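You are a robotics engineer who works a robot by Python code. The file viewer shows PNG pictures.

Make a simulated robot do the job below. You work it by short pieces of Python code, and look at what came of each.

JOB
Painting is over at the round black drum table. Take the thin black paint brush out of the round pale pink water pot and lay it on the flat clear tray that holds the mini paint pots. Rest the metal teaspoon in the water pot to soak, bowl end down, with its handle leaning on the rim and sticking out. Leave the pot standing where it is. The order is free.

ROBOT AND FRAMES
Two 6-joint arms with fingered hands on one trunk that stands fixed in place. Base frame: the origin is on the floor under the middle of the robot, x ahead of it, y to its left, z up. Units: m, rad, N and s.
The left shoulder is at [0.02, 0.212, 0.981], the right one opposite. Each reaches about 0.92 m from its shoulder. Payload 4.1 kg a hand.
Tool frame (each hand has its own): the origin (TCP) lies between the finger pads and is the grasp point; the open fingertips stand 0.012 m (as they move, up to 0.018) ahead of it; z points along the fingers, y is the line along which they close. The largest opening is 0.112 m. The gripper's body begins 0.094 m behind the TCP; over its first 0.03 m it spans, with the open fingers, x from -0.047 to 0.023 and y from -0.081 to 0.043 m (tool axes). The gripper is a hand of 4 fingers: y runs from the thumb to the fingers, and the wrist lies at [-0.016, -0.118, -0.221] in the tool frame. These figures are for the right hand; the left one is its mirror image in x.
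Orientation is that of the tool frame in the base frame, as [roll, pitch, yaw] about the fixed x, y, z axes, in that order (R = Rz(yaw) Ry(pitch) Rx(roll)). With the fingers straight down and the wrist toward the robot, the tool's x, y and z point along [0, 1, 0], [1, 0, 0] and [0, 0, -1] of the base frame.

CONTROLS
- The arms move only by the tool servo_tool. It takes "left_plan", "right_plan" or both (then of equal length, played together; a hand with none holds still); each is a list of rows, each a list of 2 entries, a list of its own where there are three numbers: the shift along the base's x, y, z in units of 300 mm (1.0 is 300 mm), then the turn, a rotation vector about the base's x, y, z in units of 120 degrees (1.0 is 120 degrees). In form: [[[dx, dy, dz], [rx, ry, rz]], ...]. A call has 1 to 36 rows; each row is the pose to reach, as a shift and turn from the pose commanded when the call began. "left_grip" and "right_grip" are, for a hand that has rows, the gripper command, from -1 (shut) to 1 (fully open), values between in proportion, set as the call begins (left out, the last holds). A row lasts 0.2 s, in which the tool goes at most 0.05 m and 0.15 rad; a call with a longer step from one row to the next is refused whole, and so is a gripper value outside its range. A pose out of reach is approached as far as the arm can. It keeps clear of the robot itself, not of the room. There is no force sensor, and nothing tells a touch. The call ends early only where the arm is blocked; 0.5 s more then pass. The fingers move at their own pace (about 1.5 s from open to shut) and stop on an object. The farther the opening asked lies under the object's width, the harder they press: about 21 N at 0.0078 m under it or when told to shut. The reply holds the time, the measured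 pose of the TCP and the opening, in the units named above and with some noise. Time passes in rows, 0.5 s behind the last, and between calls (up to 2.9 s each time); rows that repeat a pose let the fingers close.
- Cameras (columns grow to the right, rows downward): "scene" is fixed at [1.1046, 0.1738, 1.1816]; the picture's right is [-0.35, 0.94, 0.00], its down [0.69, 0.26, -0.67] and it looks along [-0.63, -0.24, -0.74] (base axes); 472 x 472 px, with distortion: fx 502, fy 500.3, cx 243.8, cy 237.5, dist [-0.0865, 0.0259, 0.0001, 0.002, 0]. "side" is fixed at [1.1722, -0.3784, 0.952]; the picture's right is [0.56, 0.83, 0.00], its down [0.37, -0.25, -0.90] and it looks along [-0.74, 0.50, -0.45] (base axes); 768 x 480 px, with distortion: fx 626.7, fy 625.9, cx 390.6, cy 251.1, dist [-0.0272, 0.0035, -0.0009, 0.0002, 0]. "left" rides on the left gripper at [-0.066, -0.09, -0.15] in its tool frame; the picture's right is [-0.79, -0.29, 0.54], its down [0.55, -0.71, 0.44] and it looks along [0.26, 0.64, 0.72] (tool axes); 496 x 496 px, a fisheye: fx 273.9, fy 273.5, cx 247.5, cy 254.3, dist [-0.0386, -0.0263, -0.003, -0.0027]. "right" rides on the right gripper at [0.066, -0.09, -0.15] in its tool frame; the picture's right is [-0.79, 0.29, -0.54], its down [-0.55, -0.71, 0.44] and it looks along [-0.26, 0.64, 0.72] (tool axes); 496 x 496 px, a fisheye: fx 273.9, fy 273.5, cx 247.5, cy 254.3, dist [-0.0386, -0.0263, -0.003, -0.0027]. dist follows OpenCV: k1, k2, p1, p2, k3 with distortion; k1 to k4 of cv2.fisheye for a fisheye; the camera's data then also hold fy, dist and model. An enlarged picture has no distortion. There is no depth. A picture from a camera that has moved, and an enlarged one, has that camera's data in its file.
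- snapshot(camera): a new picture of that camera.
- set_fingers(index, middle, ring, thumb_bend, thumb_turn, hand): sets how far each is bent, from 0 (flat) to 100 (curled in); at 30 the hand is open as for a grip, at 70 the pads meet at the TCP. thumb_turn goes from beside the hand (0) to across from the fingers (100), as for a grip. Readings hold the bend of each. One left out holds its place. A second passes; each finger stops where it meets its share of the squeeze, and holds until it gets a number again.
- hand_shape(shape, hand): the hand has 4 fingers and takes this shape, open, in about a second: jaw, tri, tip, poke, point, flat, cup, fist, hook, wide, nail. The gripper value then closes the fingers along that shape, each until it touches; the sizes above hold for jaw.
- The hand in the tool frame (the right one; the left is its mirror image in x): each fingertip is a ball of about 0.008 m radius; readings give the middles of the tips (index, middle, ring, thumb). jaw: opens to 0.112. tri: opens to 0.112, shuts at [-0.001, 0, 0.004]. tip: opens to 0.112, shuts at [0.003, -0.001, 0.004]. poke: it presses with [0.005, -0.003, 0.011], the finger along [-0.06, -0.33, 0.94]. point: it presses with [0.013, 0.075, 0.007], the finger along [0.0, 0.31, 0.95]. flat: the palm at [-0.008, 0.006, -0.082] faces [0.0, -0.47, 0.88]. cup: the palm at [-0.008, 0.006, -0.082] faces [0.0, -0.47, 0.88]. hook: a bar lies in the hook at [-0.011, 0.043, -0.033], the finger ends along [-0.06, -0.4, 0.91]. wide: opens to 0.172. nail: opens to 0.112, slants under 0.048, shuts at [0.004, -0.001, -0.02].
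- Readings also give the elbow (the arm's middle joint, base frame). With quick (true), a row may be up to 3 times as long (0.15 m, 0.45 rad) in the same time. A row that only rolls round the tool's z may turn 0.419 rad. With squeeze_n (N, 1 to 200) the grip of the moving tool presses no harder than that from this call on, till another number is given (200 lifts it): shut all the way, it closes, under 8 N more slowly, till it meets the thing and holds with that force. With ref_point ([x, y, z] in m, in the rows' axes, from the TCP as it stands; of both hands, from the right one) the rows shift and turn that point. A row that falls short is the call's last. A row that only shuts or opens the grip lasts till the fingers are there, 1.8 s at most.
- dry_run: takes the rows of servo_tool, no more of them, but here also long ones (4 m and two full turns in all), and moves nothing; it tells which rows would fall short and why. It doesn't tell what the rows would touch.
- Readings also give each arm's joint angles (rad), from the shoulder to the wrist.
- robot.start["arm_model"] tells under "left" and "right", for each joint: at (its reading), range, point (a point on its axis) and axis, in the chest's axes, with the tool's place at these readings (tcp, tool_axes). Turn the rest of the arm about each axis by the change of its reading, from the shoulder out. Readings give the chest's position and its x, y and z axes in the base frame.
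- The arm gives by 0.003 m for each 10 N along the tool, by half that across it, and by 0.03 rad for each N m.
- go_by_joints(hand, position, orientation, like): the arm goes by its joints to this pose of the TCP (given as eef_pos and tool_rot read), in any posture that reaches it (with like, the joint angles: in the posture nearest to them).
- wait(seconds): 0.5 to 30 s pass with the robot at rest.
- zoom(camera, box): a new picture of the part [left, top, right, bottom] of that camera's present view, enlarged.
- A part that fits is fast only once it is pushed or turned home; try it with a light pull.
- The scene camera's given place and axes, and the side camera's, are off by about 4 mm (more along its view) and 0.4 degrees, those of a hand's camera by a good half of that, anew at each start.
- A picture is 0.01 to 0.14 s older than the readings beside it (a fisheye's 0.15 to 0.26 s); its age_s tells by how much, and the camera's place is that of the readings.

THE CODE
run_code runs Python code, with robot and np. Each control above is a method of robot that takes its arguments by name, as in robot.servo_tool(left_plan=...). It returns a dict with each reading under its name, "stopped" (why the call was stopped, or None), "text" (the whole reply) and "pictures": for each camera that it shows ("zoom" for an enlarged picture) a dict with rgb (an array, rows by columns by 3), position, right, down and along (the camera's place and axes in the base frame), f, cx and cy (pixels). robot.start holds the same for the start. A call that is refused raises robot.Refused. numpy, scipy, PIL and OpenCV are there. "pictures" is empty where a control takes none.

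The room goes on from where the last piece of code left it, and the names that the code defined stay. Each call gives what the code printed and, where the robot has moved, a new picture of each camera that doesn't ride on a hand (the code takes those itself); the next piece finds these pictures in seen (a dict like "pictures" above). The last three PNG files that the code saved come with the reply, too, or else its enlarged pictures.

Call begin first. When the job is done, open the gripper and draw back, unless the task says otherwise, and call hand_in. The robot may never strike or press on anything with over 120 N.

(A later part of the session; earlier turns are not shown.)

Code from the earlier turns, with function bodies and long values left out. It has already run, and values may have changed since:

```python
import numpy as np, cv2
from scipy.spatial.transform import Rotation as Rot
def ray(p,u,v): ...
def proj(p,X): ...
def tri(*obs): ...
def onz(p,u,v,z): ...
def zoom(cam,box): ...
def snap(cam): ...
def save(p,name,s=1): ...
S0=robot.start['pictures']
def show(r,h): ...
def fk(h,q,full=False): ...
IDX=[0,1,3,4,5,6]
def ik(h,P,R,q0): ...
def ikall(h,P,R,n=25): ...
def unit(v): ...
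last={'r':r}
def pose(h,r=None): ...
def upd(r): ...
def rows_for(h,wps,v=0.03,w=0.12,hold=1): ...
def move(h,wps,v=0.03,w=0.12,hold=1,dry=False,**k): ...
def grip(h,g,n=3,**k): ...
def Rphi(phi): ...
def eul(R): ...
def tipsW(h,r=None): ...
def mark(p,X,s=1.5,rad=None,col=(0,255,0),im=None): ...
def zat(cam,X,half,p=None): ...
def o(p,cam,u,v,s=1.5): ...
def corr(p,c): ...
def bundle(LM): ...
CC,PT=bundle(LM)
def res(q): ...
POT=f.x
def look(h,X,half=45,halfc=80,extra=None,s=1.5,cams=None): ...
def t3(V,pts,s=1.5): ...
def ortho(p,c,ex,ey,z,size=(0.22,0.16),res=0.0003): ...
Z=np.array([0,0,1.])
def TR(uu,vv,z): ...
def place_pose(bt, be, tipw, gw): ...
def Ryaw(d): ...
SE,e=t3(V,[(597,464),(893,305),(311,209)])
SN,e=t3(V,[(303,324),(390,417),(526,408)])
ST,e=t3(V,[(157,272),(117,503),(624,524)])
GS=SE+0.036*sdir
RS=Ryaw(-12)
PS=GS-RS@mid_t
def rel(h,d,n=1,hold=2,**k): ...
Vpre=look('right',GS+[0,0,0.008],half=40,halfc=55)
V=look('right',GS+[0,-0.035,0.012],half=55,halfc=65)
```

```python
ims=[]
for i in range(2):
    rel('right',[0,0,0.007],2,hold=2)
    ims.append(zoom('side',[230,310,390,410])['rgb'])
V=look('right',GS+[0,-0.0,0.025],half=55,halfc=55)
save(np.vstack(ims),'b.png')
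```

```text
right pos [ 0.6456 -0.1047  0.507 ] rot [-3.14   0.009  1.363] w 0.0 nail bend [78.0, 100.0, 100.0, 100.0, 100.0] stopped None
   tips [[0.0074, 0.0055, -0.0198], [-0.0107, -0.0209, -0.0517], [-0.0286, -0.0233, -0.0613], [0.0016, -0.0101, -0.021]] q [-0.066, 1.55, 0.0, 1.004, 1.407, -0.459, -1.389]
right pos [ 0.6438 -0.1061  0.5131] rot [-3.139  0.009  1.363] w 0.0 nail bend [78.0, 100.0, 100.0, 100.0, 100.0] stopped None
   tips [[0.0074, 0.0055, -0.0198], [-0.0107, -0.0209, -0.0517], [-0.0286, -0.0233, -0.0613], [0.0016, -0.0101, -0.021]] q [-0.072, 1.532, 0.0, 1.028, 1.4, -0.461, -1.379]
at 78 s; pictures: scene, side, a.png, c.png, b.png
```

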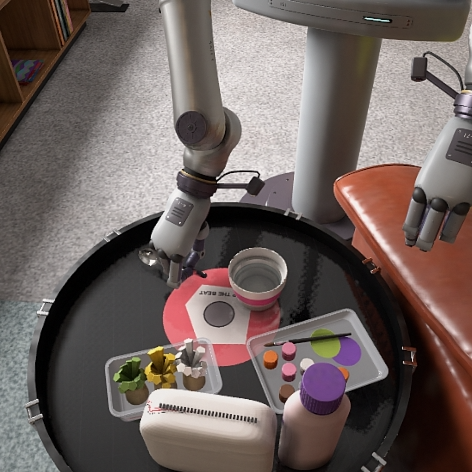

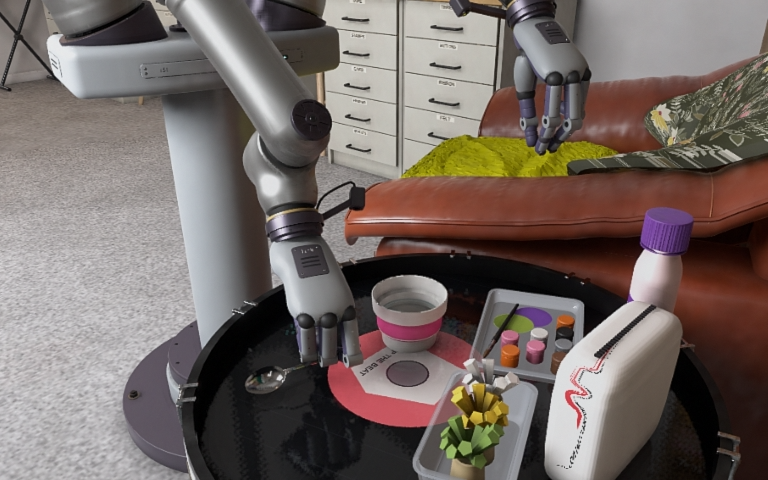

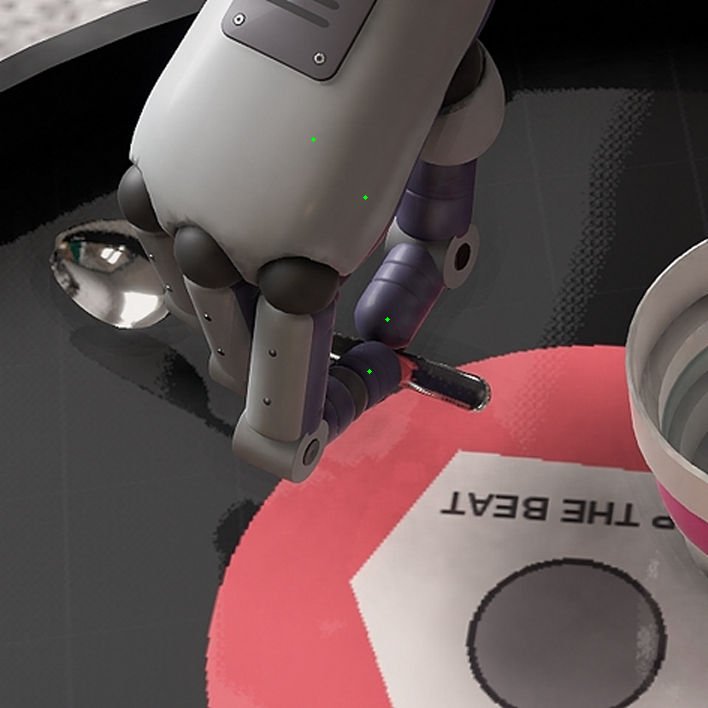

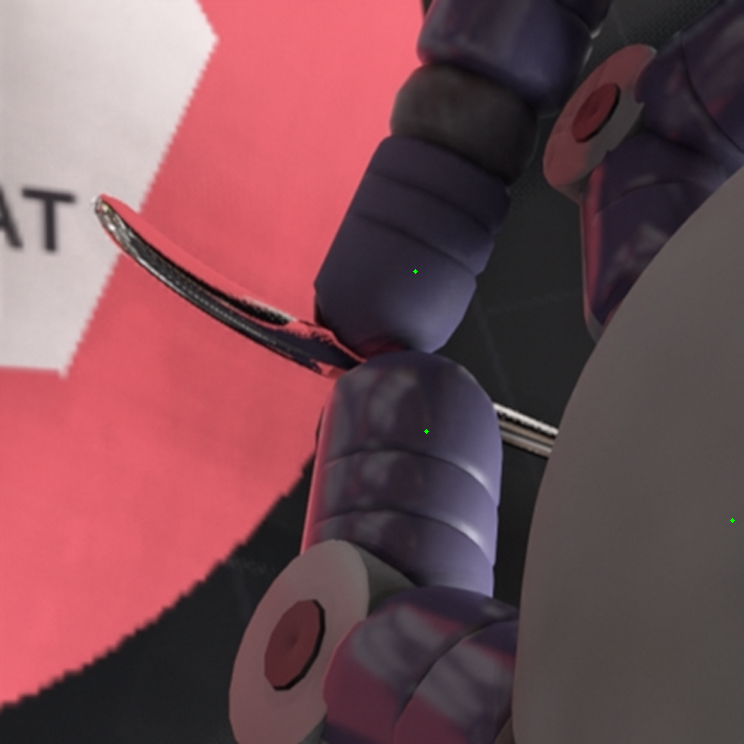

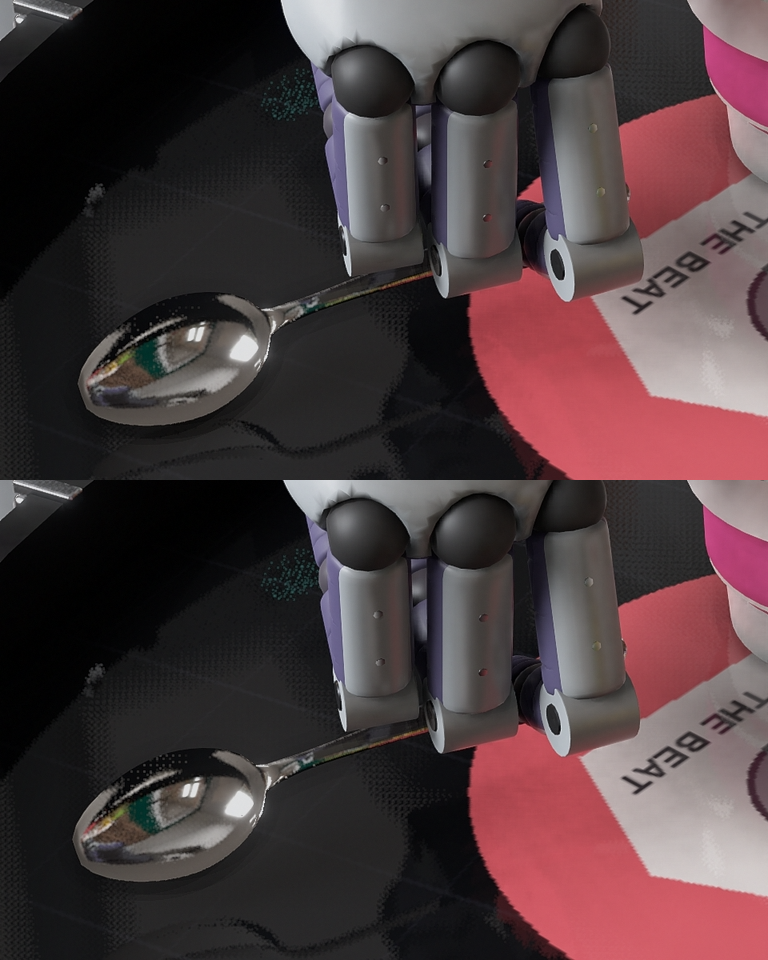

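```python
V=look('right',GS+[0,-0.035,0.02],half=50,halfc=70)
print(pose('right'))
```

```text
(array([ 0.6438, -0.1061,  0.5131]), array([[ 0.2063,  0.9785, -0.0044],
       [ 0.9784, -0.2063, -0.0083],
       [-0.009 , -0.0026, -1.    ]]))
at 78 s; pictures: a.png, b.png, c.png
```

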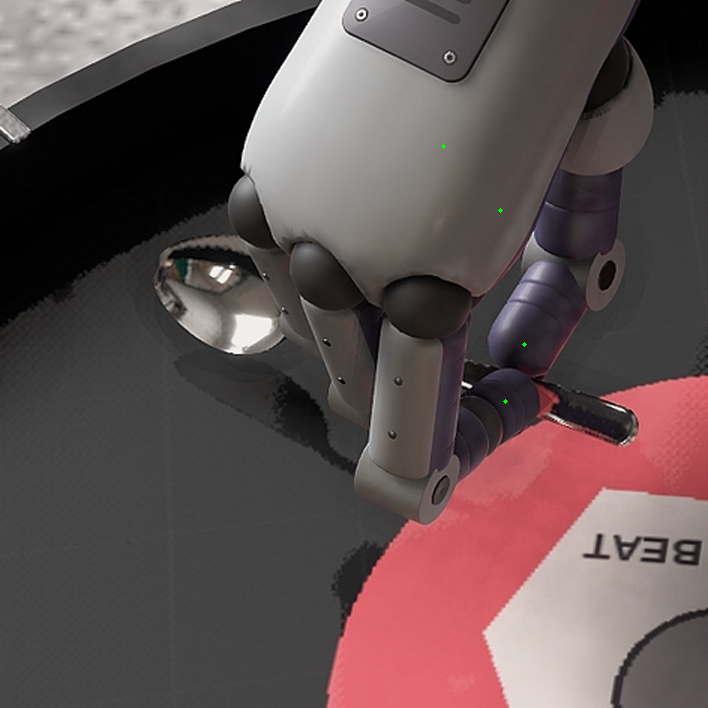

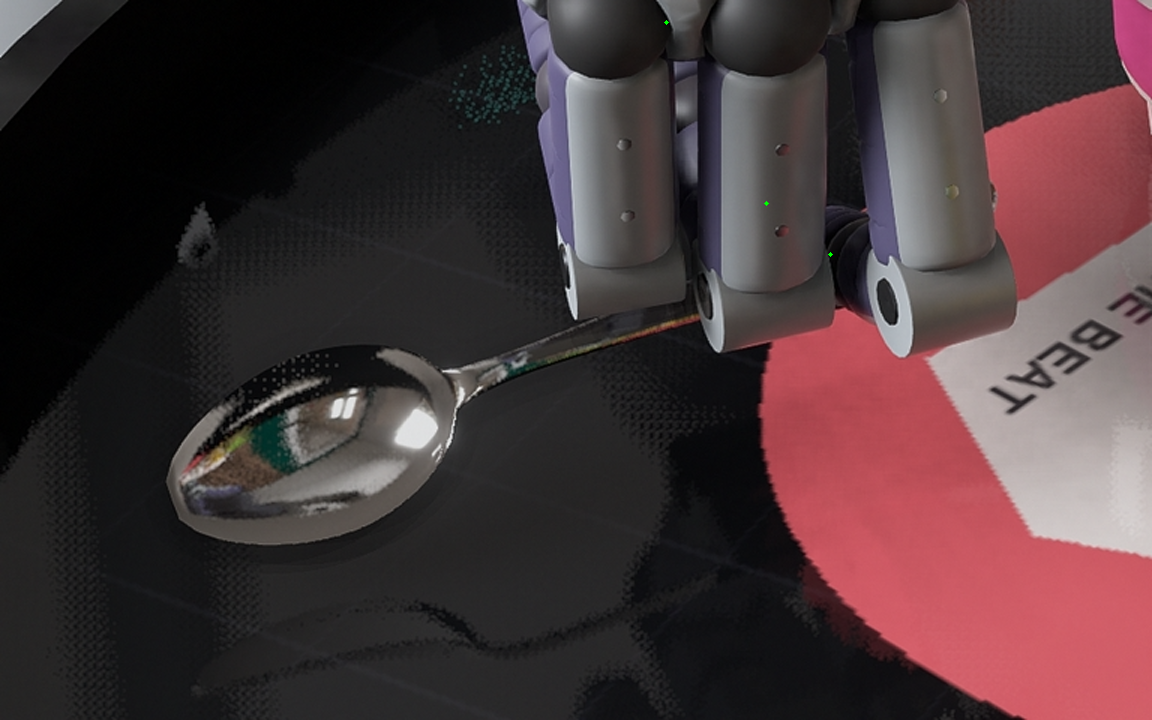

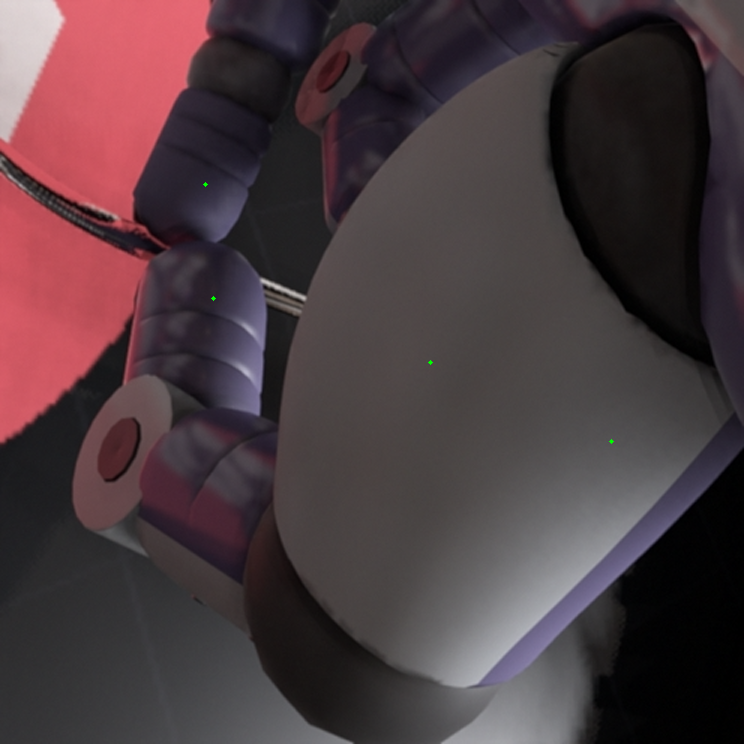

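```python
P,R=pose('right')
def T(X): return (X-P)@R
tipW,e=t3(V,[(156,275),(171,494),None]);print('tip',tipW,T(tipW),e);st=T(tipW)
rz=corr(zat('right',GS+[0,0,0.025],55),CC['right'])
eW,e=t3([V[0],rz],[(634,432),(100,203)]);print('end',eW,T(eW),e,np.linalg.norm(eW-tipW));se=T(eW)
dots={}
for n,a1,a2,b1,b2 in (('index',(398,381),(392,435),(940,96),(952,191)),('middle',(327,342),(342,380),(782,149),(782,231)),('ring',(275,302),(290,333),(624,145),(627,216))):
    X1,e1=t3(V,[a1,b1,None]);X2,e2=t3(V,[a2,b2,None]);dots[n]=(T(X1),T(X2));print(n,T(X1),T(X2),e1,e2,np.linalg.norm(X1-X2))
def onx(p,uv,x):
    o_,d_=ray(p,uv[0]/1.5,uv[1]/1.5);o_=T(o_);d_=d_@R;return o_+d_*(x-o_[0])/d_[0]
def ony(p,uv,y):
    o_,d_=ray(p,uv[0]/1.5,uv[1]/1.5);o_=T(o_);d_=d_@R;return o_+d_*(y-o_[1])/d_[1]
print('index pip mid',T(t3(V,[(441,490),(887,301),None])[0]))
for x in (0.018,0.02,0.022):print(onx(V[0],(441,490),x))
print('mcp',[T(t3(V,[a_,b_,None])[0]) for a_,b_ in (((425,300),(905,-30)),((325,272),(765,15)),((258,210),(610,20)))])
```

```text
tip [ 0.6346 -0.2046  0.5196] [-0.0983  0.0113 -0.0056] [0.0012, 0.0012]
end [ 0.6465 -0.0679  0.5297] [ 0.0378 -0.0053 -0.0169] [0.0006, 0.0006] 0.13756578002883443
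index [ 0.0132  0.0449 -0.0727] [ 0.0134  0.0495 -0.0587] [0.0, 0.0] [0.0001, 0.0001] 0.014690701598115035
middle [-0.0102  0.0415 -0.0669] [-0.0101  0.0392 -0.051 ] [0.0001, 0.0001] [0.0001, 0.0001] 0.016129041159035216
ring [-0.0304  0.0357 -0.0662] [-0.0302  0.0332 -0.0524] [0.0028, 0.0028] [0.0025, 0.0025] 0.014057880359105565
index pip mid [ 0.0106  0.0338 -0.0255]
[ 0.018   0.0417 -0.0328]
[ 0.02    0.0437 -0.0366]
[ 0.022   0.0457 -0.0403]
mcp [array([ 0.0124,  0.0321, -0.087 ]), array([-0.0107,  0.0379, -0.0876]), array([-0.0329,  0.0335, -0.0896])]
at 78 s; pictures: 156_zoom.png
```

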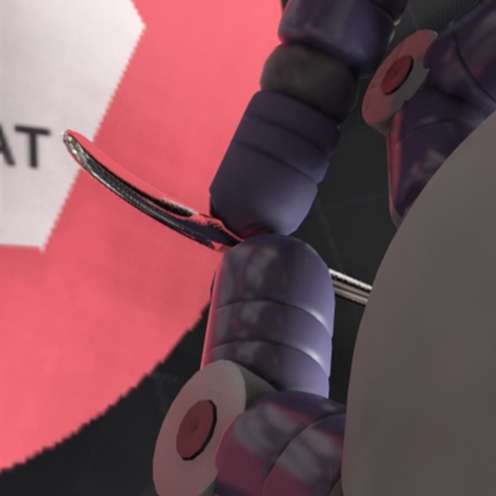

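```python
def seg(a_,b_,n=8): return np.linspace(np.array(a_,float),np.array(b_,float),n)
def handpts(op=0.0):
    H={'index':np.vstack([seg((0.0124,0.032,-0.087),(0.012,0.0455+op,-0.040)),seg((0.012,0.0455+op,-0.040),(0.0074,0.0055+op,-0.020))]),
       'middle':np.vstack([seg((-0.0107,0.038,-0.088),(-0.0105,0.029,-0.034)),seg((-0.0105,0.029,-0.034),(-0.011,-0.015,-0.035) if op else (-0.011,-0.021,-0.052)),seg((-0.014,0.029,-0.033),(-0.007,0.029,-0.033),3)]),
       'ring':np.vstack([seg((-0.033,0.0335,-0.09),(-0.031,0.024,-0.037)),seg((-0.031,0.024,-0.037),(-0.027,-0.021,-0.045) if op else (-0.029,-0.023,-0.061)),seg((-0.035,0.024,-0.036),(-0.028,0.024,-0.036),3)]),
       'thumb':np.vstack([seg((0.0016,-0.010-op,-0.021),(0.002,-0.035-op,-0.035)),seg((0.002,-0.035-op,-0.035),(0.003,-0.04,-0.07))])}
    return H
prof=np.vstack([seg((0.0456,0.5656),(0.0452,0.549),10),seg((0.0452,0.549),(0.039,0.543),4),seg((0.039,0.543),(0.038,0.526),8),seg((0.038,0.526),(0.032,0.52),4),seg((0.032,0.52),(0.031,0.503),6)])
def potdist(X):
    X=np.atleast_2d(X);rz_=np.c_[np.hypot(X[:,0]-POT[0],X[:,1]-POT[1]),X[:,2]]
    return np.linalg.norm(rz_[:,None]-prof[None],axis=2).min(1)
def spoon_pose(st,se,tipw,az,el,roll):
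    d=unit(st-se);z=unit(np.array([0,0,1.])-d*d[2]);Ft=np.c_[d,np.cross(z,d),z]
    hd=np.array([np.sin(np.radians(az)),-np.cos(np.radians(az)),0])
    dw=hd*np.cos(np.radians(el))-Z*np.sin(np.radians(el));zw=unit(-Z+dw*dw[2]);Fw=np.c_[dw,np.cross(zw,dw),zw]
    R=Rot.from_rotvec(dw*np.radians(roll)).as_matrix()@Fw@Ft.T
    return tipw-R@st,R
def hdir(az): return np.array([np.sin(np.radians(az)),-np.cos(np.radians(az)),0])
sg=np.array([0.004,-0.002,-0.0135]);sn=np.array([-0.051,0.006,-0.0145])
qr=np.array(last['r']['right_joint angles'])
for az in (-6,15):
  for el in (41,44,48):
    for roll in (0,10,20):
        tw=np.array([POT[0],POT[1],0.509])+0.025*hdir(az)
        Pq,Rq=spoon_pose(st,se,tw,az,el,roll)
        cl={k:round(1000*(min(potdist(Pq+handpts(op)[k]@Rq.T).min() for op in (0,0.008))-0.0095),1) for k in ('index','middle','ring','thumb')}
        hd_=potdist(Pq+np.vstack([seg(se,sg,20),seg(sg,sn,30)])@Rq.T).min()
        q_,e=ik('right',Pq,Rq,qr)
        print(az,el,roll,cl,'handle gap',round(hd_*1000,1),'z',Rq[:,2],q_[IDX],round(e,4))
```

```text
-6 41 0 {'index': np.float64(9.0), 'middle': np.float64(6.7), 'ring': np.float64(13.4), 'thumb': np.float64(6.8)} handle gap 4.3 z [ 0.0619  0.5885 -0.8061] [-0.2753  1.5346  1.2795  0.2316 -0.3773  0.3404] 0.0
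-6 41 10 {'index': np.float64(9.7), 'middle': np.float64(10.3), 'ring': np.float64(11.1), 'thumb': np.float64(5.9)} handle gap 4.2 z [ 0.2329  0.5605 -0.7947] [-0.3151  1.5703  1.3288  0.3432 -0.6283  0.3066] 0.0
-6 41 20 {'index': np.float64(10.2), 'middle': np.float64(6.5), 'ring': np.float64(4.5), 'thumb': np.float64(5.1)} handle gap 4.1 z [ 0.3967  0.5136 -0.7608] [-0.3589  1.6326  1.3242  0.4364 -0.8525  0.3025] 0.0
-6 44 0 {'index': np.float64(11.6), 'middle': np.float64(10.1), 'ring': np.float64(15.5), 'thumb': np.float64(10.3)} handle gap 9.0 z [ 0.0662  0.6296 -0.7741] [-0.0044  1.5292  1.2678  2.7838  0.3813 -2.4268] 0.0
-6 44 10 {'index': np.float64(12.8), 'middle': np.float64(14.4), 'ring': np.float64(13.7), 'thumb': np.float64(9.1)} handle gap 8.9 z [ 0.2372  0.6011 -0.7632] [-0.2964  1.5613  1.3719  0.2474 -0.6658  0.4148] 0.0
-6 44 20 {'index': np.float64(13.4), 'middle': np.float64(10.4), 'ring': np.float64(7.2), 'thumb': np.float64(7.8)} handle gap 8.8 z [ 0.4008  0.5525 -0.7308] [-0.3423  1.6233  1.3613  0.3705 -0.8795  0.3884] 0.0
-6 48 0 {'index': np.float64(16.2), 'middle': np.float64(14.2), 'ring': np.float64(16.9), 'thumb': np.float64(15.6)} handle gap 15.3 z [ 0.0717  0.6818 -0.728 ] [ 0.0193  1.5248  1.2461  2.5989  0.3958 -2.2273] 0.0
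-6 48 10 {'index': np.float64(17.9), 'middle': np.float64(19.7), 'ring': np.float64(16.4), 'thumb': np.float64(13.5)} handle gap 15.2 z [ 0.2426  0.6525 -0.7179] [-0.2685  1.5523  1.4221  0.1321 -0.7187  0.5413] 0.0
-6 48 20 {'index': np.float64(18.6), 'middle': np.float64(15.6), 'ring': np.float64(10.3), 'thumb': np.float64(11.5)} handle gap 15.1 z [ 0.406   0.6017 -0.6878] [-0.3182  1.6133  1.406   0.2865 -0.9184  0.4952] 0.0
15 41 0 {'index': np.float64(9.0), 'middle': np.float64(6.7), 'ring': np.float64(13.4), 'thumb': np.float64(6.8)} handle gap 4.3 z [-0.1531  0.5716 -0.8061] [-0.1016  1.5365  0.9974  1.2842  0.2483 -1.1276] 0.0
15 41 10 {'index': np.float64(9.7), 'middle': np.float64(10.3), 'ring': np.float64(11.1), 'thumb': np.float64(5.9)} handle gap 4.2 z [ 0.0166  0.6068 -0.7947] [ 0.0172  1.5402  1.1936  2.3153  0.4021 -2.2387] 0.0
15 41 20 {'index': np.float64(10.2), 'middle': np.float64(6.5), 'ring': np.float64(4.5), 'thumb': np.float64(5.1)} handle gap 4.1 z [ 0.1863  0.6217 -0.7608] [-0.2236  1.5674  1.4892 -0.1199 -0.8142  0.4303] 0.0
15 44 0 {'index': np.float64(11.6), 'middle': np.float64(10.1), 'ring': np.float64(15.5), 'thumb': np.float64(10.3)} handle gap 9.0 z [-0.1639  0.6115 -0.7741] [-0.0776  1.5369  0.9865  1.288   0.3047 -1.1172] 0.0
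15 44 10 {'index': np.float64(12.8), 'middle': np.float64(14.4), 'ring': np.float64(13.7), 'thumb': np.float64(9.1)} handle gap 8.9 z [ 0.006   0.6462 -0.7632] [ 0.0266  1.5378  1.168   2.1865  0.413  -2.0807] 0.0
15 44 20 {'index': np.float64(13.4), 'middle': np.float64(10.4), 'ring': np.float64(7.2), 'thumb': np.float64(7.8)} handle gap 8.8 z [ 0.1762  0.6594 -0.7308] [ 0.059   1.5726  1.3287  2.601   0.6909 -2.5015] 0.0
15 48 0 {'index': np.float64(16.2), 'middle': np.float64(14.2), 'ring': np.float64(16.9), 'thumb': np.float64(15.6)} handle gap 15.3 z [-0.1774  0.6622 -0.728 ] [-0.0465  1.5412  0.9669  1.2869  0.3798 -1.0949] 0.0
15 48 10 {'index': np.float64(17.9), 'middle': np.float64(19.7), 'ring': np.float64(16.4), 'thumb': np.float64(13.5)} handle gap 15.2 z [-0.0074  0.6961 -0.7179] [ 0.0405  1.5374  1.1376  2.0423  0.4415 -1.898 ] 0.0
15 48 20 {'index': np.float64(18.6), 'middle': np.float64(15.6), 'ring': np.float64(10.3), 'thumb': np.float64(11.5)} handle gap 15.1 z [ 0.1634  0.7073 -0.6878] [ 0.0792  1.5687  1.3026  2.501   0.6856 -2.368 ] 0.0
at 78 s; pictures: none, as the robot has not moved
```

```python
P,R=pose('right');tw0=P+R@st
AZ,ROLL=-8,8
_,Rt=spoon_pose(st,se,tw0,AZ,43,ROLL)
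rv=Rot.from_matrix(Rt@R.T).as_rotvec();print(np.degrees(np.linalg.norm(rv)))
wps=[]
for t in np.linspace(0,1,15)[1:]:
    Ri=Rot.from_rotvec(rv*t).as_matrix()@R;wps.append((tw0+[0,0,-0.003*t]-Ri@st,Ri))
q_=np.array(last['r']['right_joint angles'])
for Pi,Ri in wps[1::3]:
    q_,e=ik('right',Pi,Ri,q_);print(q_[IDX],e)
d=move('right',wps,dry=True)
if 'every row is in reach' in d['text']:
    move('right',wps,hold=3)
    P,R=pose('right')
    V=look('right',P+R@((st+se)/2),half=55,halfc=75,extra=[P+R@st,P+R@se])
```

```text
39.96988875729171
[-0.0593  1.4892  1.1098  1.2309 -0.4014 -1.1477] 1.0061088568467175e-08
[-0.0506  1.4413  1.2359  0.8467 -0.3645 -0.6649] 1.4666922712363922e-09
[-0.0295  1.4041  1.3891  0.3858 -0.4299 -0.1222] 3.6886282415969134e-10
[ 0.0203  1.3772  1.5132  0.0518 -0.5442  0.2546] 1.64895905500164e-08
[ 0.0846  1.3636  1.5962 -0.1834 -0.6667  0.5088] 9.813968699692442e-12
every row is in reach
right fingertips at the last pose, as now bent (base frame): [[0.651, -0.132, 0.593], [0.616, -0.156, 0.607], [0.607, -0.173, 0.603], [0.635, -0.132, 0.591]]
right pos [ 0.6507 -0.1237  0.5741] rot [ 3.11  -0.685  1.26 ] w 0.0 nail bend [78.0, 100.0, 100.0, 100.0, 100.0] stopped None
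   tips [[0.0074, 0.0055, -0.0198], [-0.0107, -0.0209, -0.0517], [-0.0286, -0.0233, -0.0613], [0.0016, -0.0101, -0.021]] q [0.086, 1.37, 0.0, 1.585, -0.192, -0.663, 0.52]
   err [0.0022 0.001  0.0005] [ 0.0063 -0.0008 -0.0003]
at 81 s; pictures: scene, side, a.png, b.png, c.png
```

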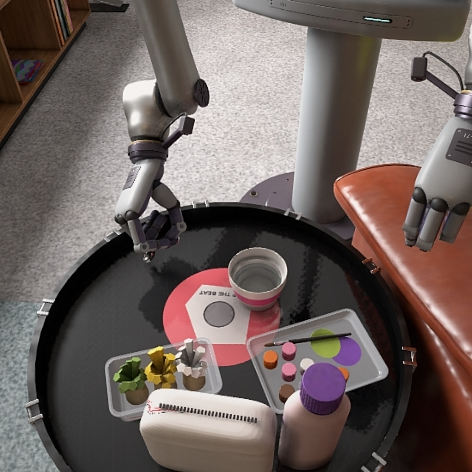

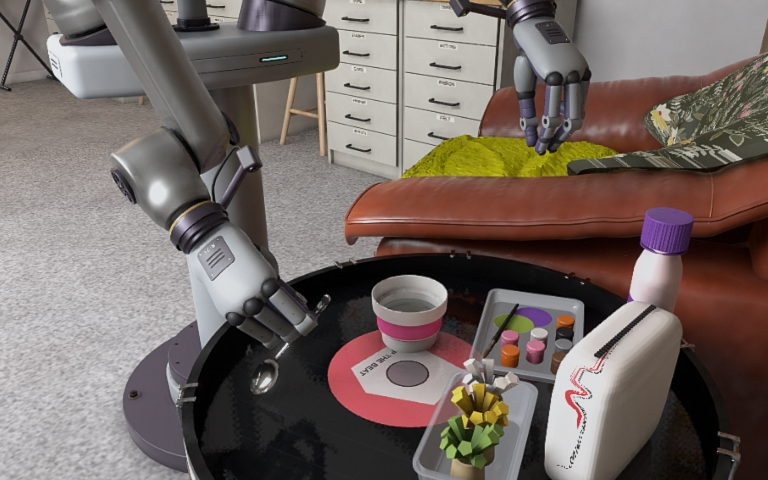

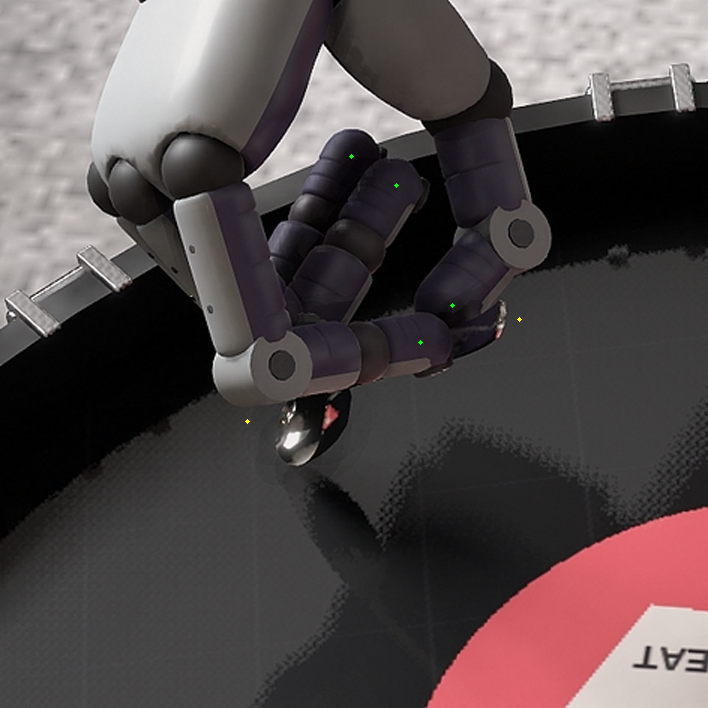

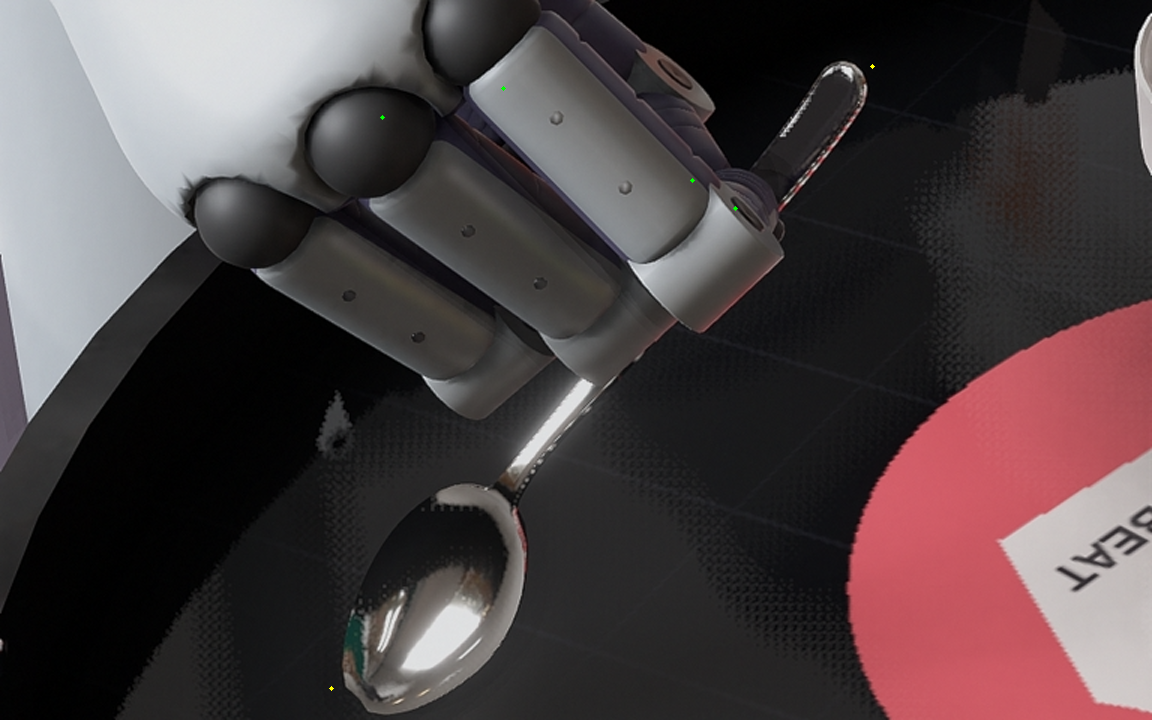

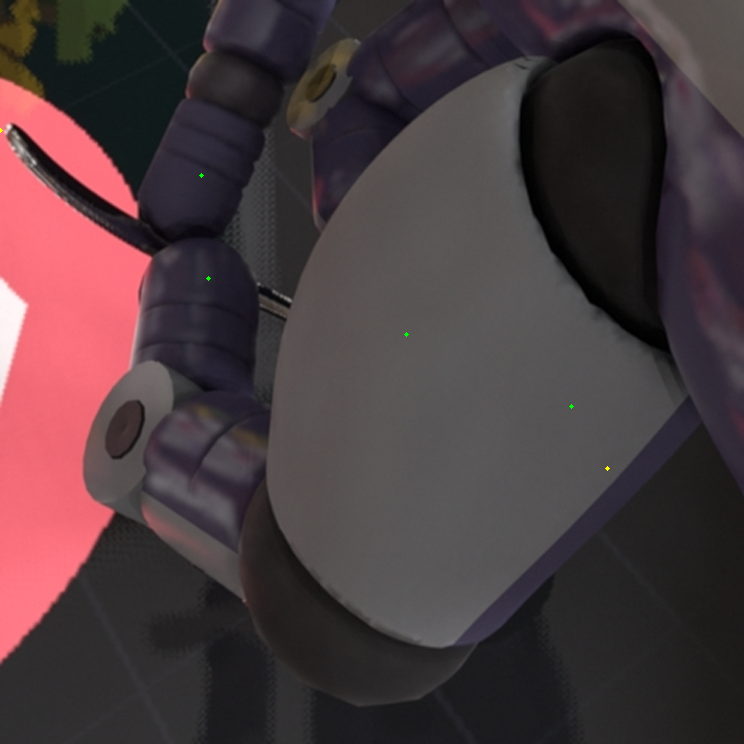

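```python
P,R=pose('right')
tipW,e1=t3(V,[(293,464),(357,701),None]);eW,e2=t3(V,[(503,316),(852,64),(10,127)])
st,se=(tipW-P)@R,(eW-P)@R;print(tipW,eW,e1,e2,st,se,np.linalg.norm(st-se),np.degrees(np.arcsin(unit(eW-tipW)[2])))
PC=np.array([POT[0],POT[1],0])
tw1=np.array([tipW[0],tipW[1]+0.03,0.588]);tw2=PC+0.018*hdir(AZ)+[0,0,0.588]
wps=[spoon_pose(st,se,tw1,AZ,44,ROLL),spoon_pose(st,se,tw2,AZ,44,ROLL)]
q_=np.array(last['r']['right_joint angles'])
for Pi,Ri in wps+[spoon_pose(st,se,PC+0.025*hdir(AZ)+[0,0,0.508],AZ,41,ROLL)]:
    q_,e=ik('right',Pi,Ri,q_);print(Pi,q_[IDX],e,'cam',Pi+Ri@[0.066,-0.09,-0.15])
d=move('right',wps,v=0.012,dry=True)
if 'every row is in reach' in d['text']:
    move('right',wps,v=0.012,hold=3)
    P,R=pose('right')
    V=look('right',P+R@((st+se)/2)+[0,0,-0.02],half=60,halfc=75,extra=[P+R@st,P+R@se],cams=('scene','side','left'))
```

```text
[ 0.6314 -0.1947  0.5023] [ 0.6509 -0.1071  0.6119] [0.0043, 0.0043] [0.0012, 0.0009, 0.0014] [-0.1024  0.0031  0.0092] [ 0.0362 -0.0043 -0.0193] 0.1416654890001396 50.66277572781154
[ 0.6466 -0.0848  0.6509] [-0.0851  1.1989  1.6893  0.1011 -0.5856  0.2782] 3.7434045639347475e-15 cam [ 0.5421 -0.0817  0.8059]
[0.6422 0.0775 0.6509] [-0.3844  1.3582  1.4163  0.5905 -0.5103  0.0401] 2.193208459662844e-14 cam [0.5376 0.0807 0.8059]
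[0.6416 0.0737 0.5666] [-0.3409  1.5544  1.2461  0.5772 -0.5272 -0.0073] 5.010675586252517e-12 cam [0.5382 0.0849 0.7219]
every row is in reach
right fingertips at the last pose, as now bent (base frame): [[0.643, 0.072, 0.671], [0.608, 0.048, 0.687], [0.6, 0.03, 0.685], [0.627, 0.07, 0.668]]
right pos [0.6404 0.078  0.65  ] rot [ 3.06  -0.57   1.334] w 0.0 nail bend [78.0, 100.0, 100.0, 100.0, 100.0] stopped None
   tips [[0.0074, 0.0055, -0.0198], [-0.0107, -0.0209, -0.0517], [-0.0286, -0.0233, -0.0613], [0.0016, -0.0101, -0.021]] q [-0.386, 1.361, 0.0, 1.412, 0.6, -0.506, 0.031]
   err [-0.0018  0.0005 -0.0009] [-0.0015  0.0034  0.0007]
at 87 s; pictures: scene, side, a.png, b.png, c.png
```

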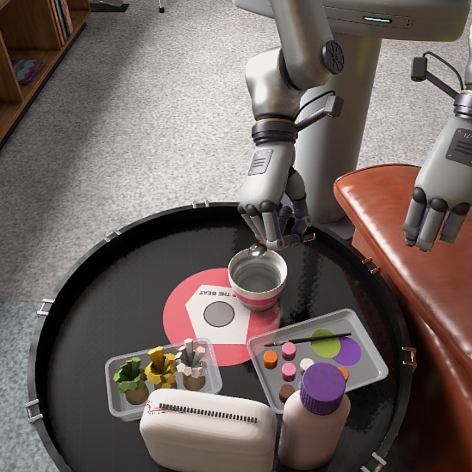

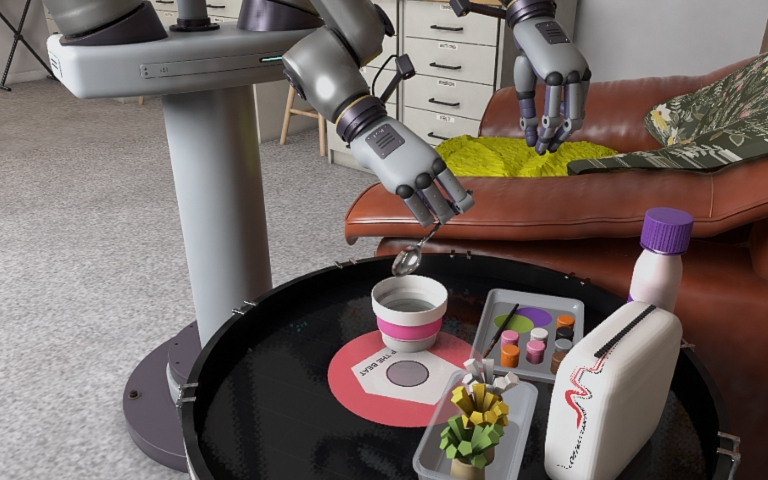

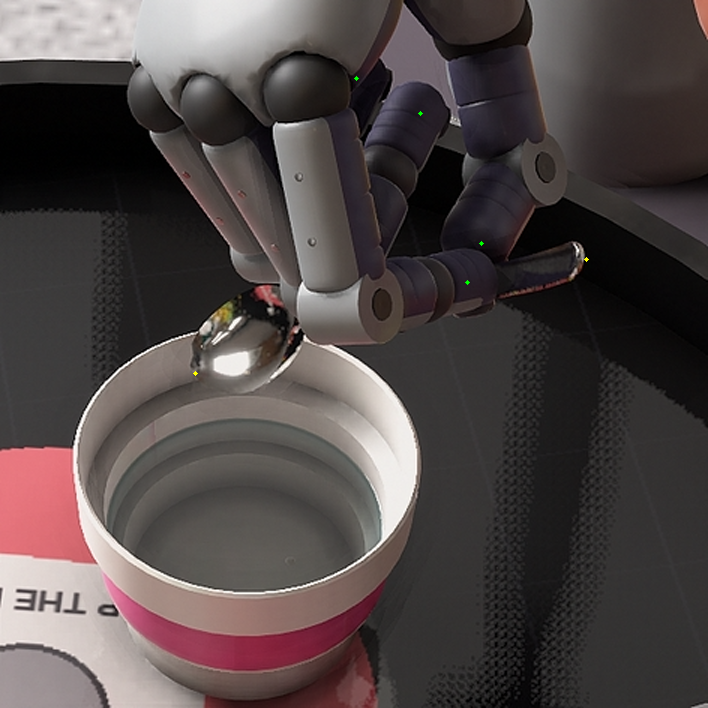

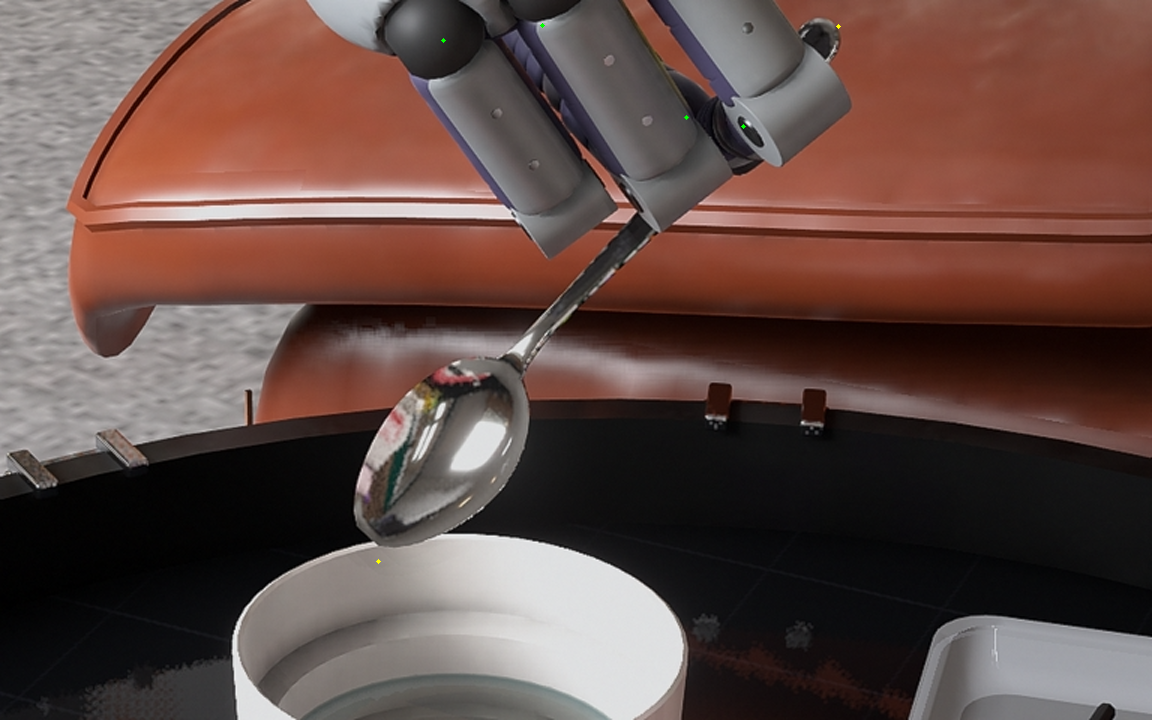

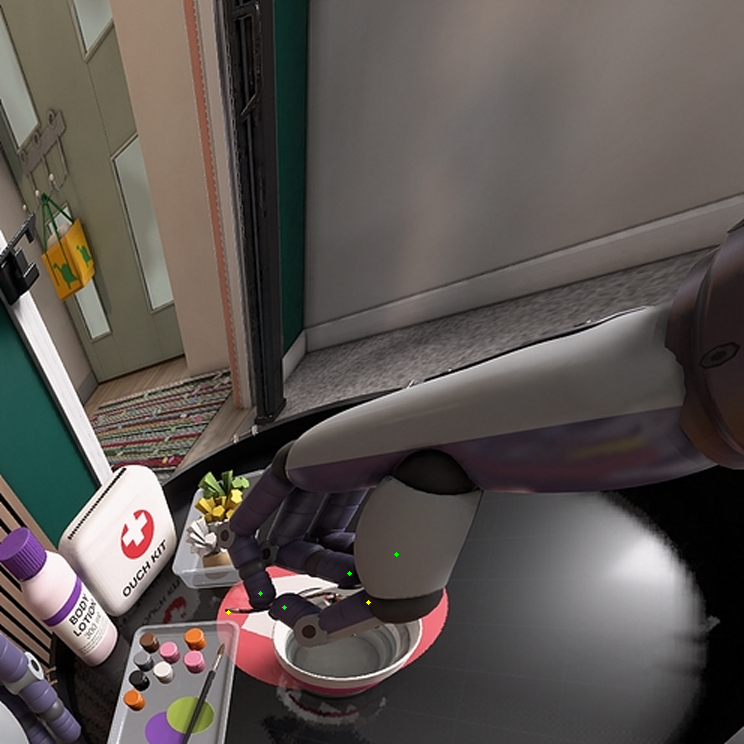

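```python
P,R=pose('right')
tipW,e1=t3(V,[(194,370),(368,535),None]);eW,e2=t3(V,[(582,256),(826,22),None])
st,se=(tipW-P)@R,(eW-P)@R;print(tipW,eW,e1,e2,st,se,np.linalg.norm(st-se),np.degrees(np.arcsin(unit(eW-tipW)[2])))
sn=se+0.655*(st-se)+np.array([0,0.002,-0.005])
def clear(Pq,Rq):
    cl={k:round(float(1000*(min(potdist(Pq+handpts(op)[k]@Rq.T).min() for op in (0,0.008))-0.0095)),1) for k in ('index','middle','ring','thumb')}
    return cl,round(1000*potdist(Pq+np.vstack([seg(se,sg,20),seg(sg,sn,30)])@Rq.T).min(),1)
for el in (40,41,42,43):
  for zt in (0.509,0.505):
    print(el,zt,clear(*spoon_pose(st,se,PC+0.026*hdir(AZ)+[0,0,zt],AZ,el,ROLL)))
wps=[spoon_pose(st,se,PC+0.018*hdir(AZ)+[0,0,0.55],AZ,43,ROLL),spoon_pose(st,se,PC+0.022*hdir(AZ)+[0,0,0.521],AZ,42,ROLL)]
print(clear(*wps[-1]))
move('right',wps,v=0.007,hold=3)
P,R=pose('right')
V=look('right',PC+[0,0.02,0.55],half=50,halfc=75,extra=[P+R@st,P+R@se])
```

```text
[ 0.6248 -0.0025  0.5915] [0.6382 0.0977 0.6857] [0.0021, 0.0021] [0.0007, 0.0007] [-0.1006  0.0033  0.0054] [ 0.0349 -0.0052 -0.0205] 0.13822591050120692 42.97559198315911
40 0.509 ({'index': 11.9, 'middle': 13.1, 'ring': 16.8, 'thumb': 7.6}, np.float64(3.5))
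40 0.505 ({'index': 8.4, 'middle': 9.3, 'ring': 14.3, 'thumb': 4.0}, np.float64(0.6))
41 0.509 ({'index': 12.6, 'middle': 14.3, 'ring': 17.8, 'thumb': 8.4}, np.float64(5.0))
41 0.505 ({'index': 9.0, 'middle': 10.6, 'ring': 15.3, 'thumb': 4.7}, np.float64(1.7))
42 0.509 ({'index': 13.4, 'middle': 15.4, 'ring': 18.7, 'thumb': 9.4}, np.float64(6.6))
42 0.505 ({'index': 9.7, 'middle': 11.7, 'ring': 16.3, 'thumb': 5.5}, np.float64(3.3))
43 0.509 ({'index': 14.3, 'middle': 16.5, 'ring': 19.3, 'thumb': 10.5}, np.float64(8.1))
43 0.505 ({'index': 10.5, 'middle': 12.9, 'ring': 17.2, 'thumb': 6.5}, np.float64(4.9))
({'index': 26.1, 'middle': 26.3, 'ring': 25.5, 'thumb': 22.0}, np.float64(13.9))
right pos [0.6423 0.0748 0.5787] rot [ 3.052 -0.555  1.325] w 0.0 nail bend [78.0, 100.0, 100.0, 100.0, 100.0] stopped None
   tips [[0.0074, 0.0055, -0.0198], [-0.0107, -0.0209, -0.0517], [-0.0286, -0.0233, -0.0613], [0.0016, -0.0101, -0.021]] q [-0.344, 1.532, 0.0, 1.283, 0.538, -0.548, 0.066]
   err [-0.0004 -0.0002  0.0006] [ 0.0006 -0.0055 -0.0066]
at 89 s; pictures: scene, side, a.png, b.png, c.png
```

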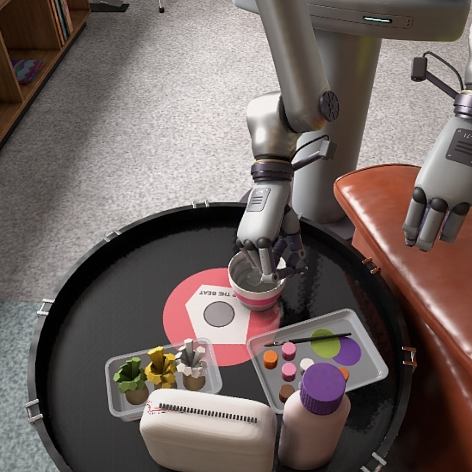

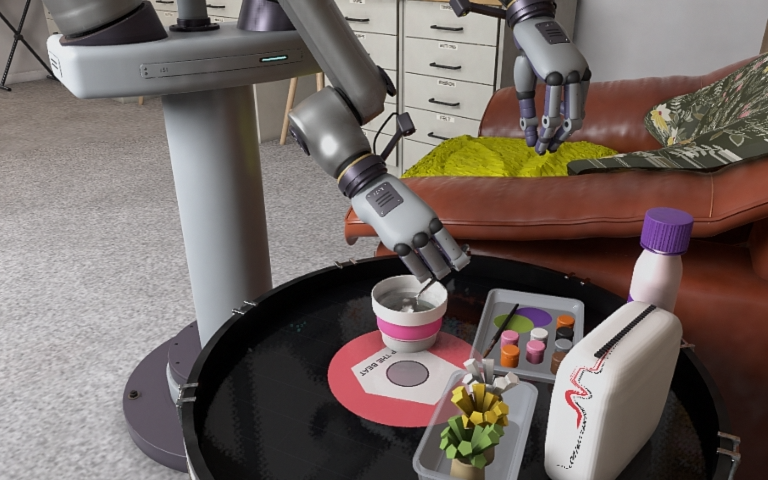

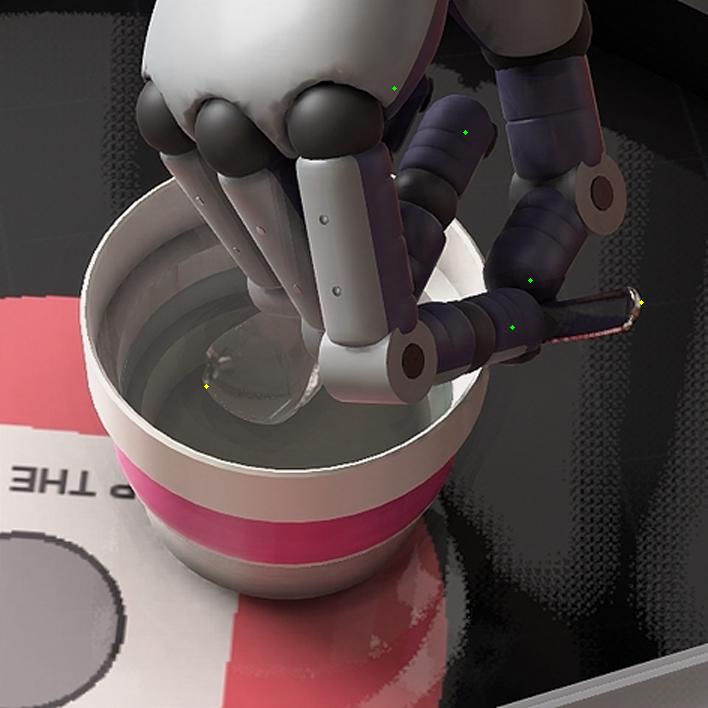

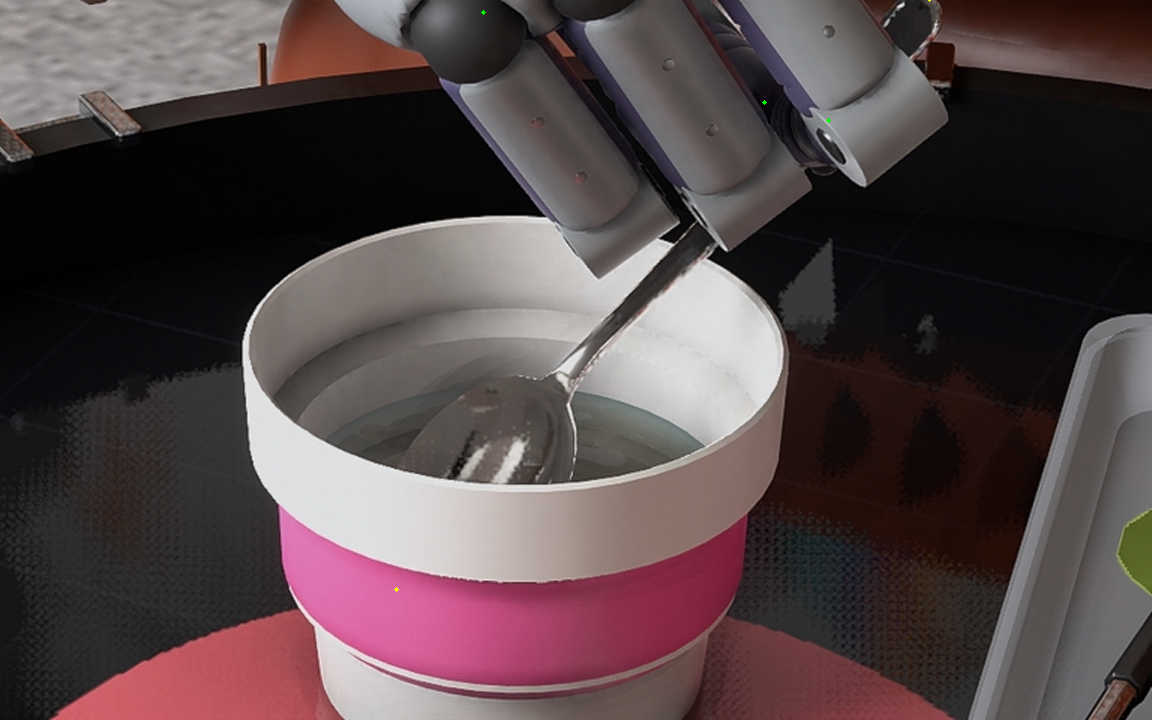

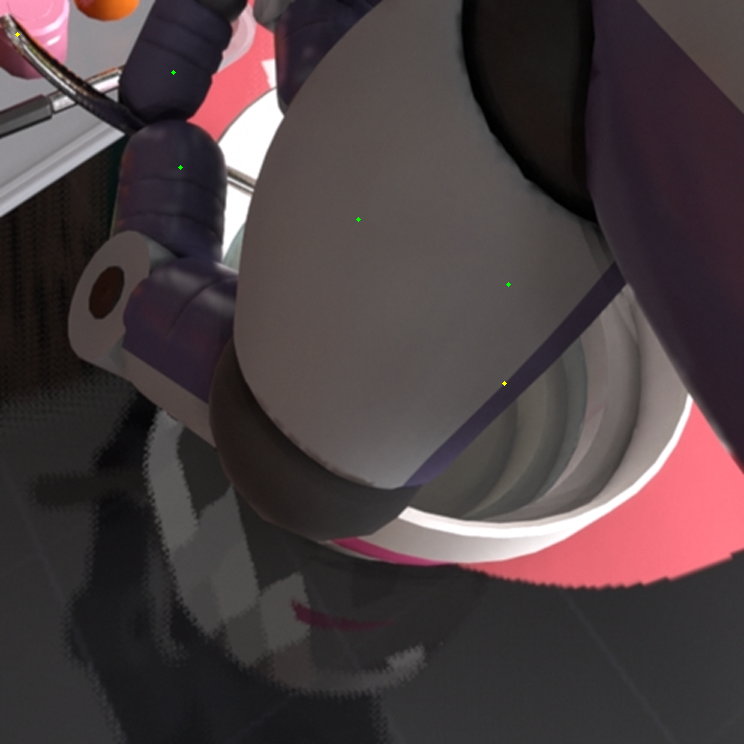

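```python
def endview():
    return zoom('right',[90,270,190,370])['rgb']
P,R=pose('right');rs_=snap('right');uv=proj(rs_,P+R@np.array([0.02,0,-0.017]))[0];print(uv)
box=[uv[0]-40,uv[1]-40,uv[0]+40,uv[1]+40]
ims=[zoom('right',box)['rgb']];sv=[zoom('side',[365,245,485,345])['rgb']]
for zt,el,rad in ((0.513,41.5,0.024),(0.509,41,0.025)):
    move('right',[spoon_pose(st,se,PC+rad*hdir(AZ)+[0,0,zt],AZ,el,ROLL)],v=0.003,hold=2)
    ims.append(zoom('right',box)['rgb'])
P,R=pose('right');print(P+R@st)
V=look('right',PC+[0,0.02,0.55],half=50,halfc=75,extra=[P+R@st,P+R@se],cams=('scene','side'))
save(np.hstack(ims),'c.png')
```

```text
[230.1497 287.6541]
right pos [0.6438 0.0731 0.5692] rot [ 3.055 -0.542  1.33 ] w 0.0 nail bend [78.0, 100.0, 100.0, 100.0, 100.0] stopped None
   tips [[0.0074, 0.0055, -0.0198], [-0.0107, -0.0209, -0.0517], [-0.0286, -0.0233, -0.0613], [0.0016, -0.0101, -0.021]] q [-0.337, 1.553, 0.0, 1.251, 0.545, -0.531, 0.04]
   err [ 0.0013 -0.0004 -0.0002] [-0.0027 -0.0011  0.    ]
right pos [0.641  0.0737 0.5651] rot [ 3.062 -0.539  1.328] w 0.0 nail bend [78.0, 100.0, 100.0, 100.0, 100.0] stopped None
   tips [[0.0074, 0.0055, -0.0198], [-0.0107, -0.0209, -0.0517], [-0.0286, -0.0233, -0.0613], [0.0016, -0.0101, -0.021]] q [-0.333, 1.562, 0.0, 1.237, 0.555, -0.52, 0.028]
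   err [-0.0014  0.0007  0.0004] [0.0045 0.0042 0.0016]
[ 0.6244 -0.0084  0.5091]
at 92 s; pictures: scene, side, a.png, b.png, c.png
```

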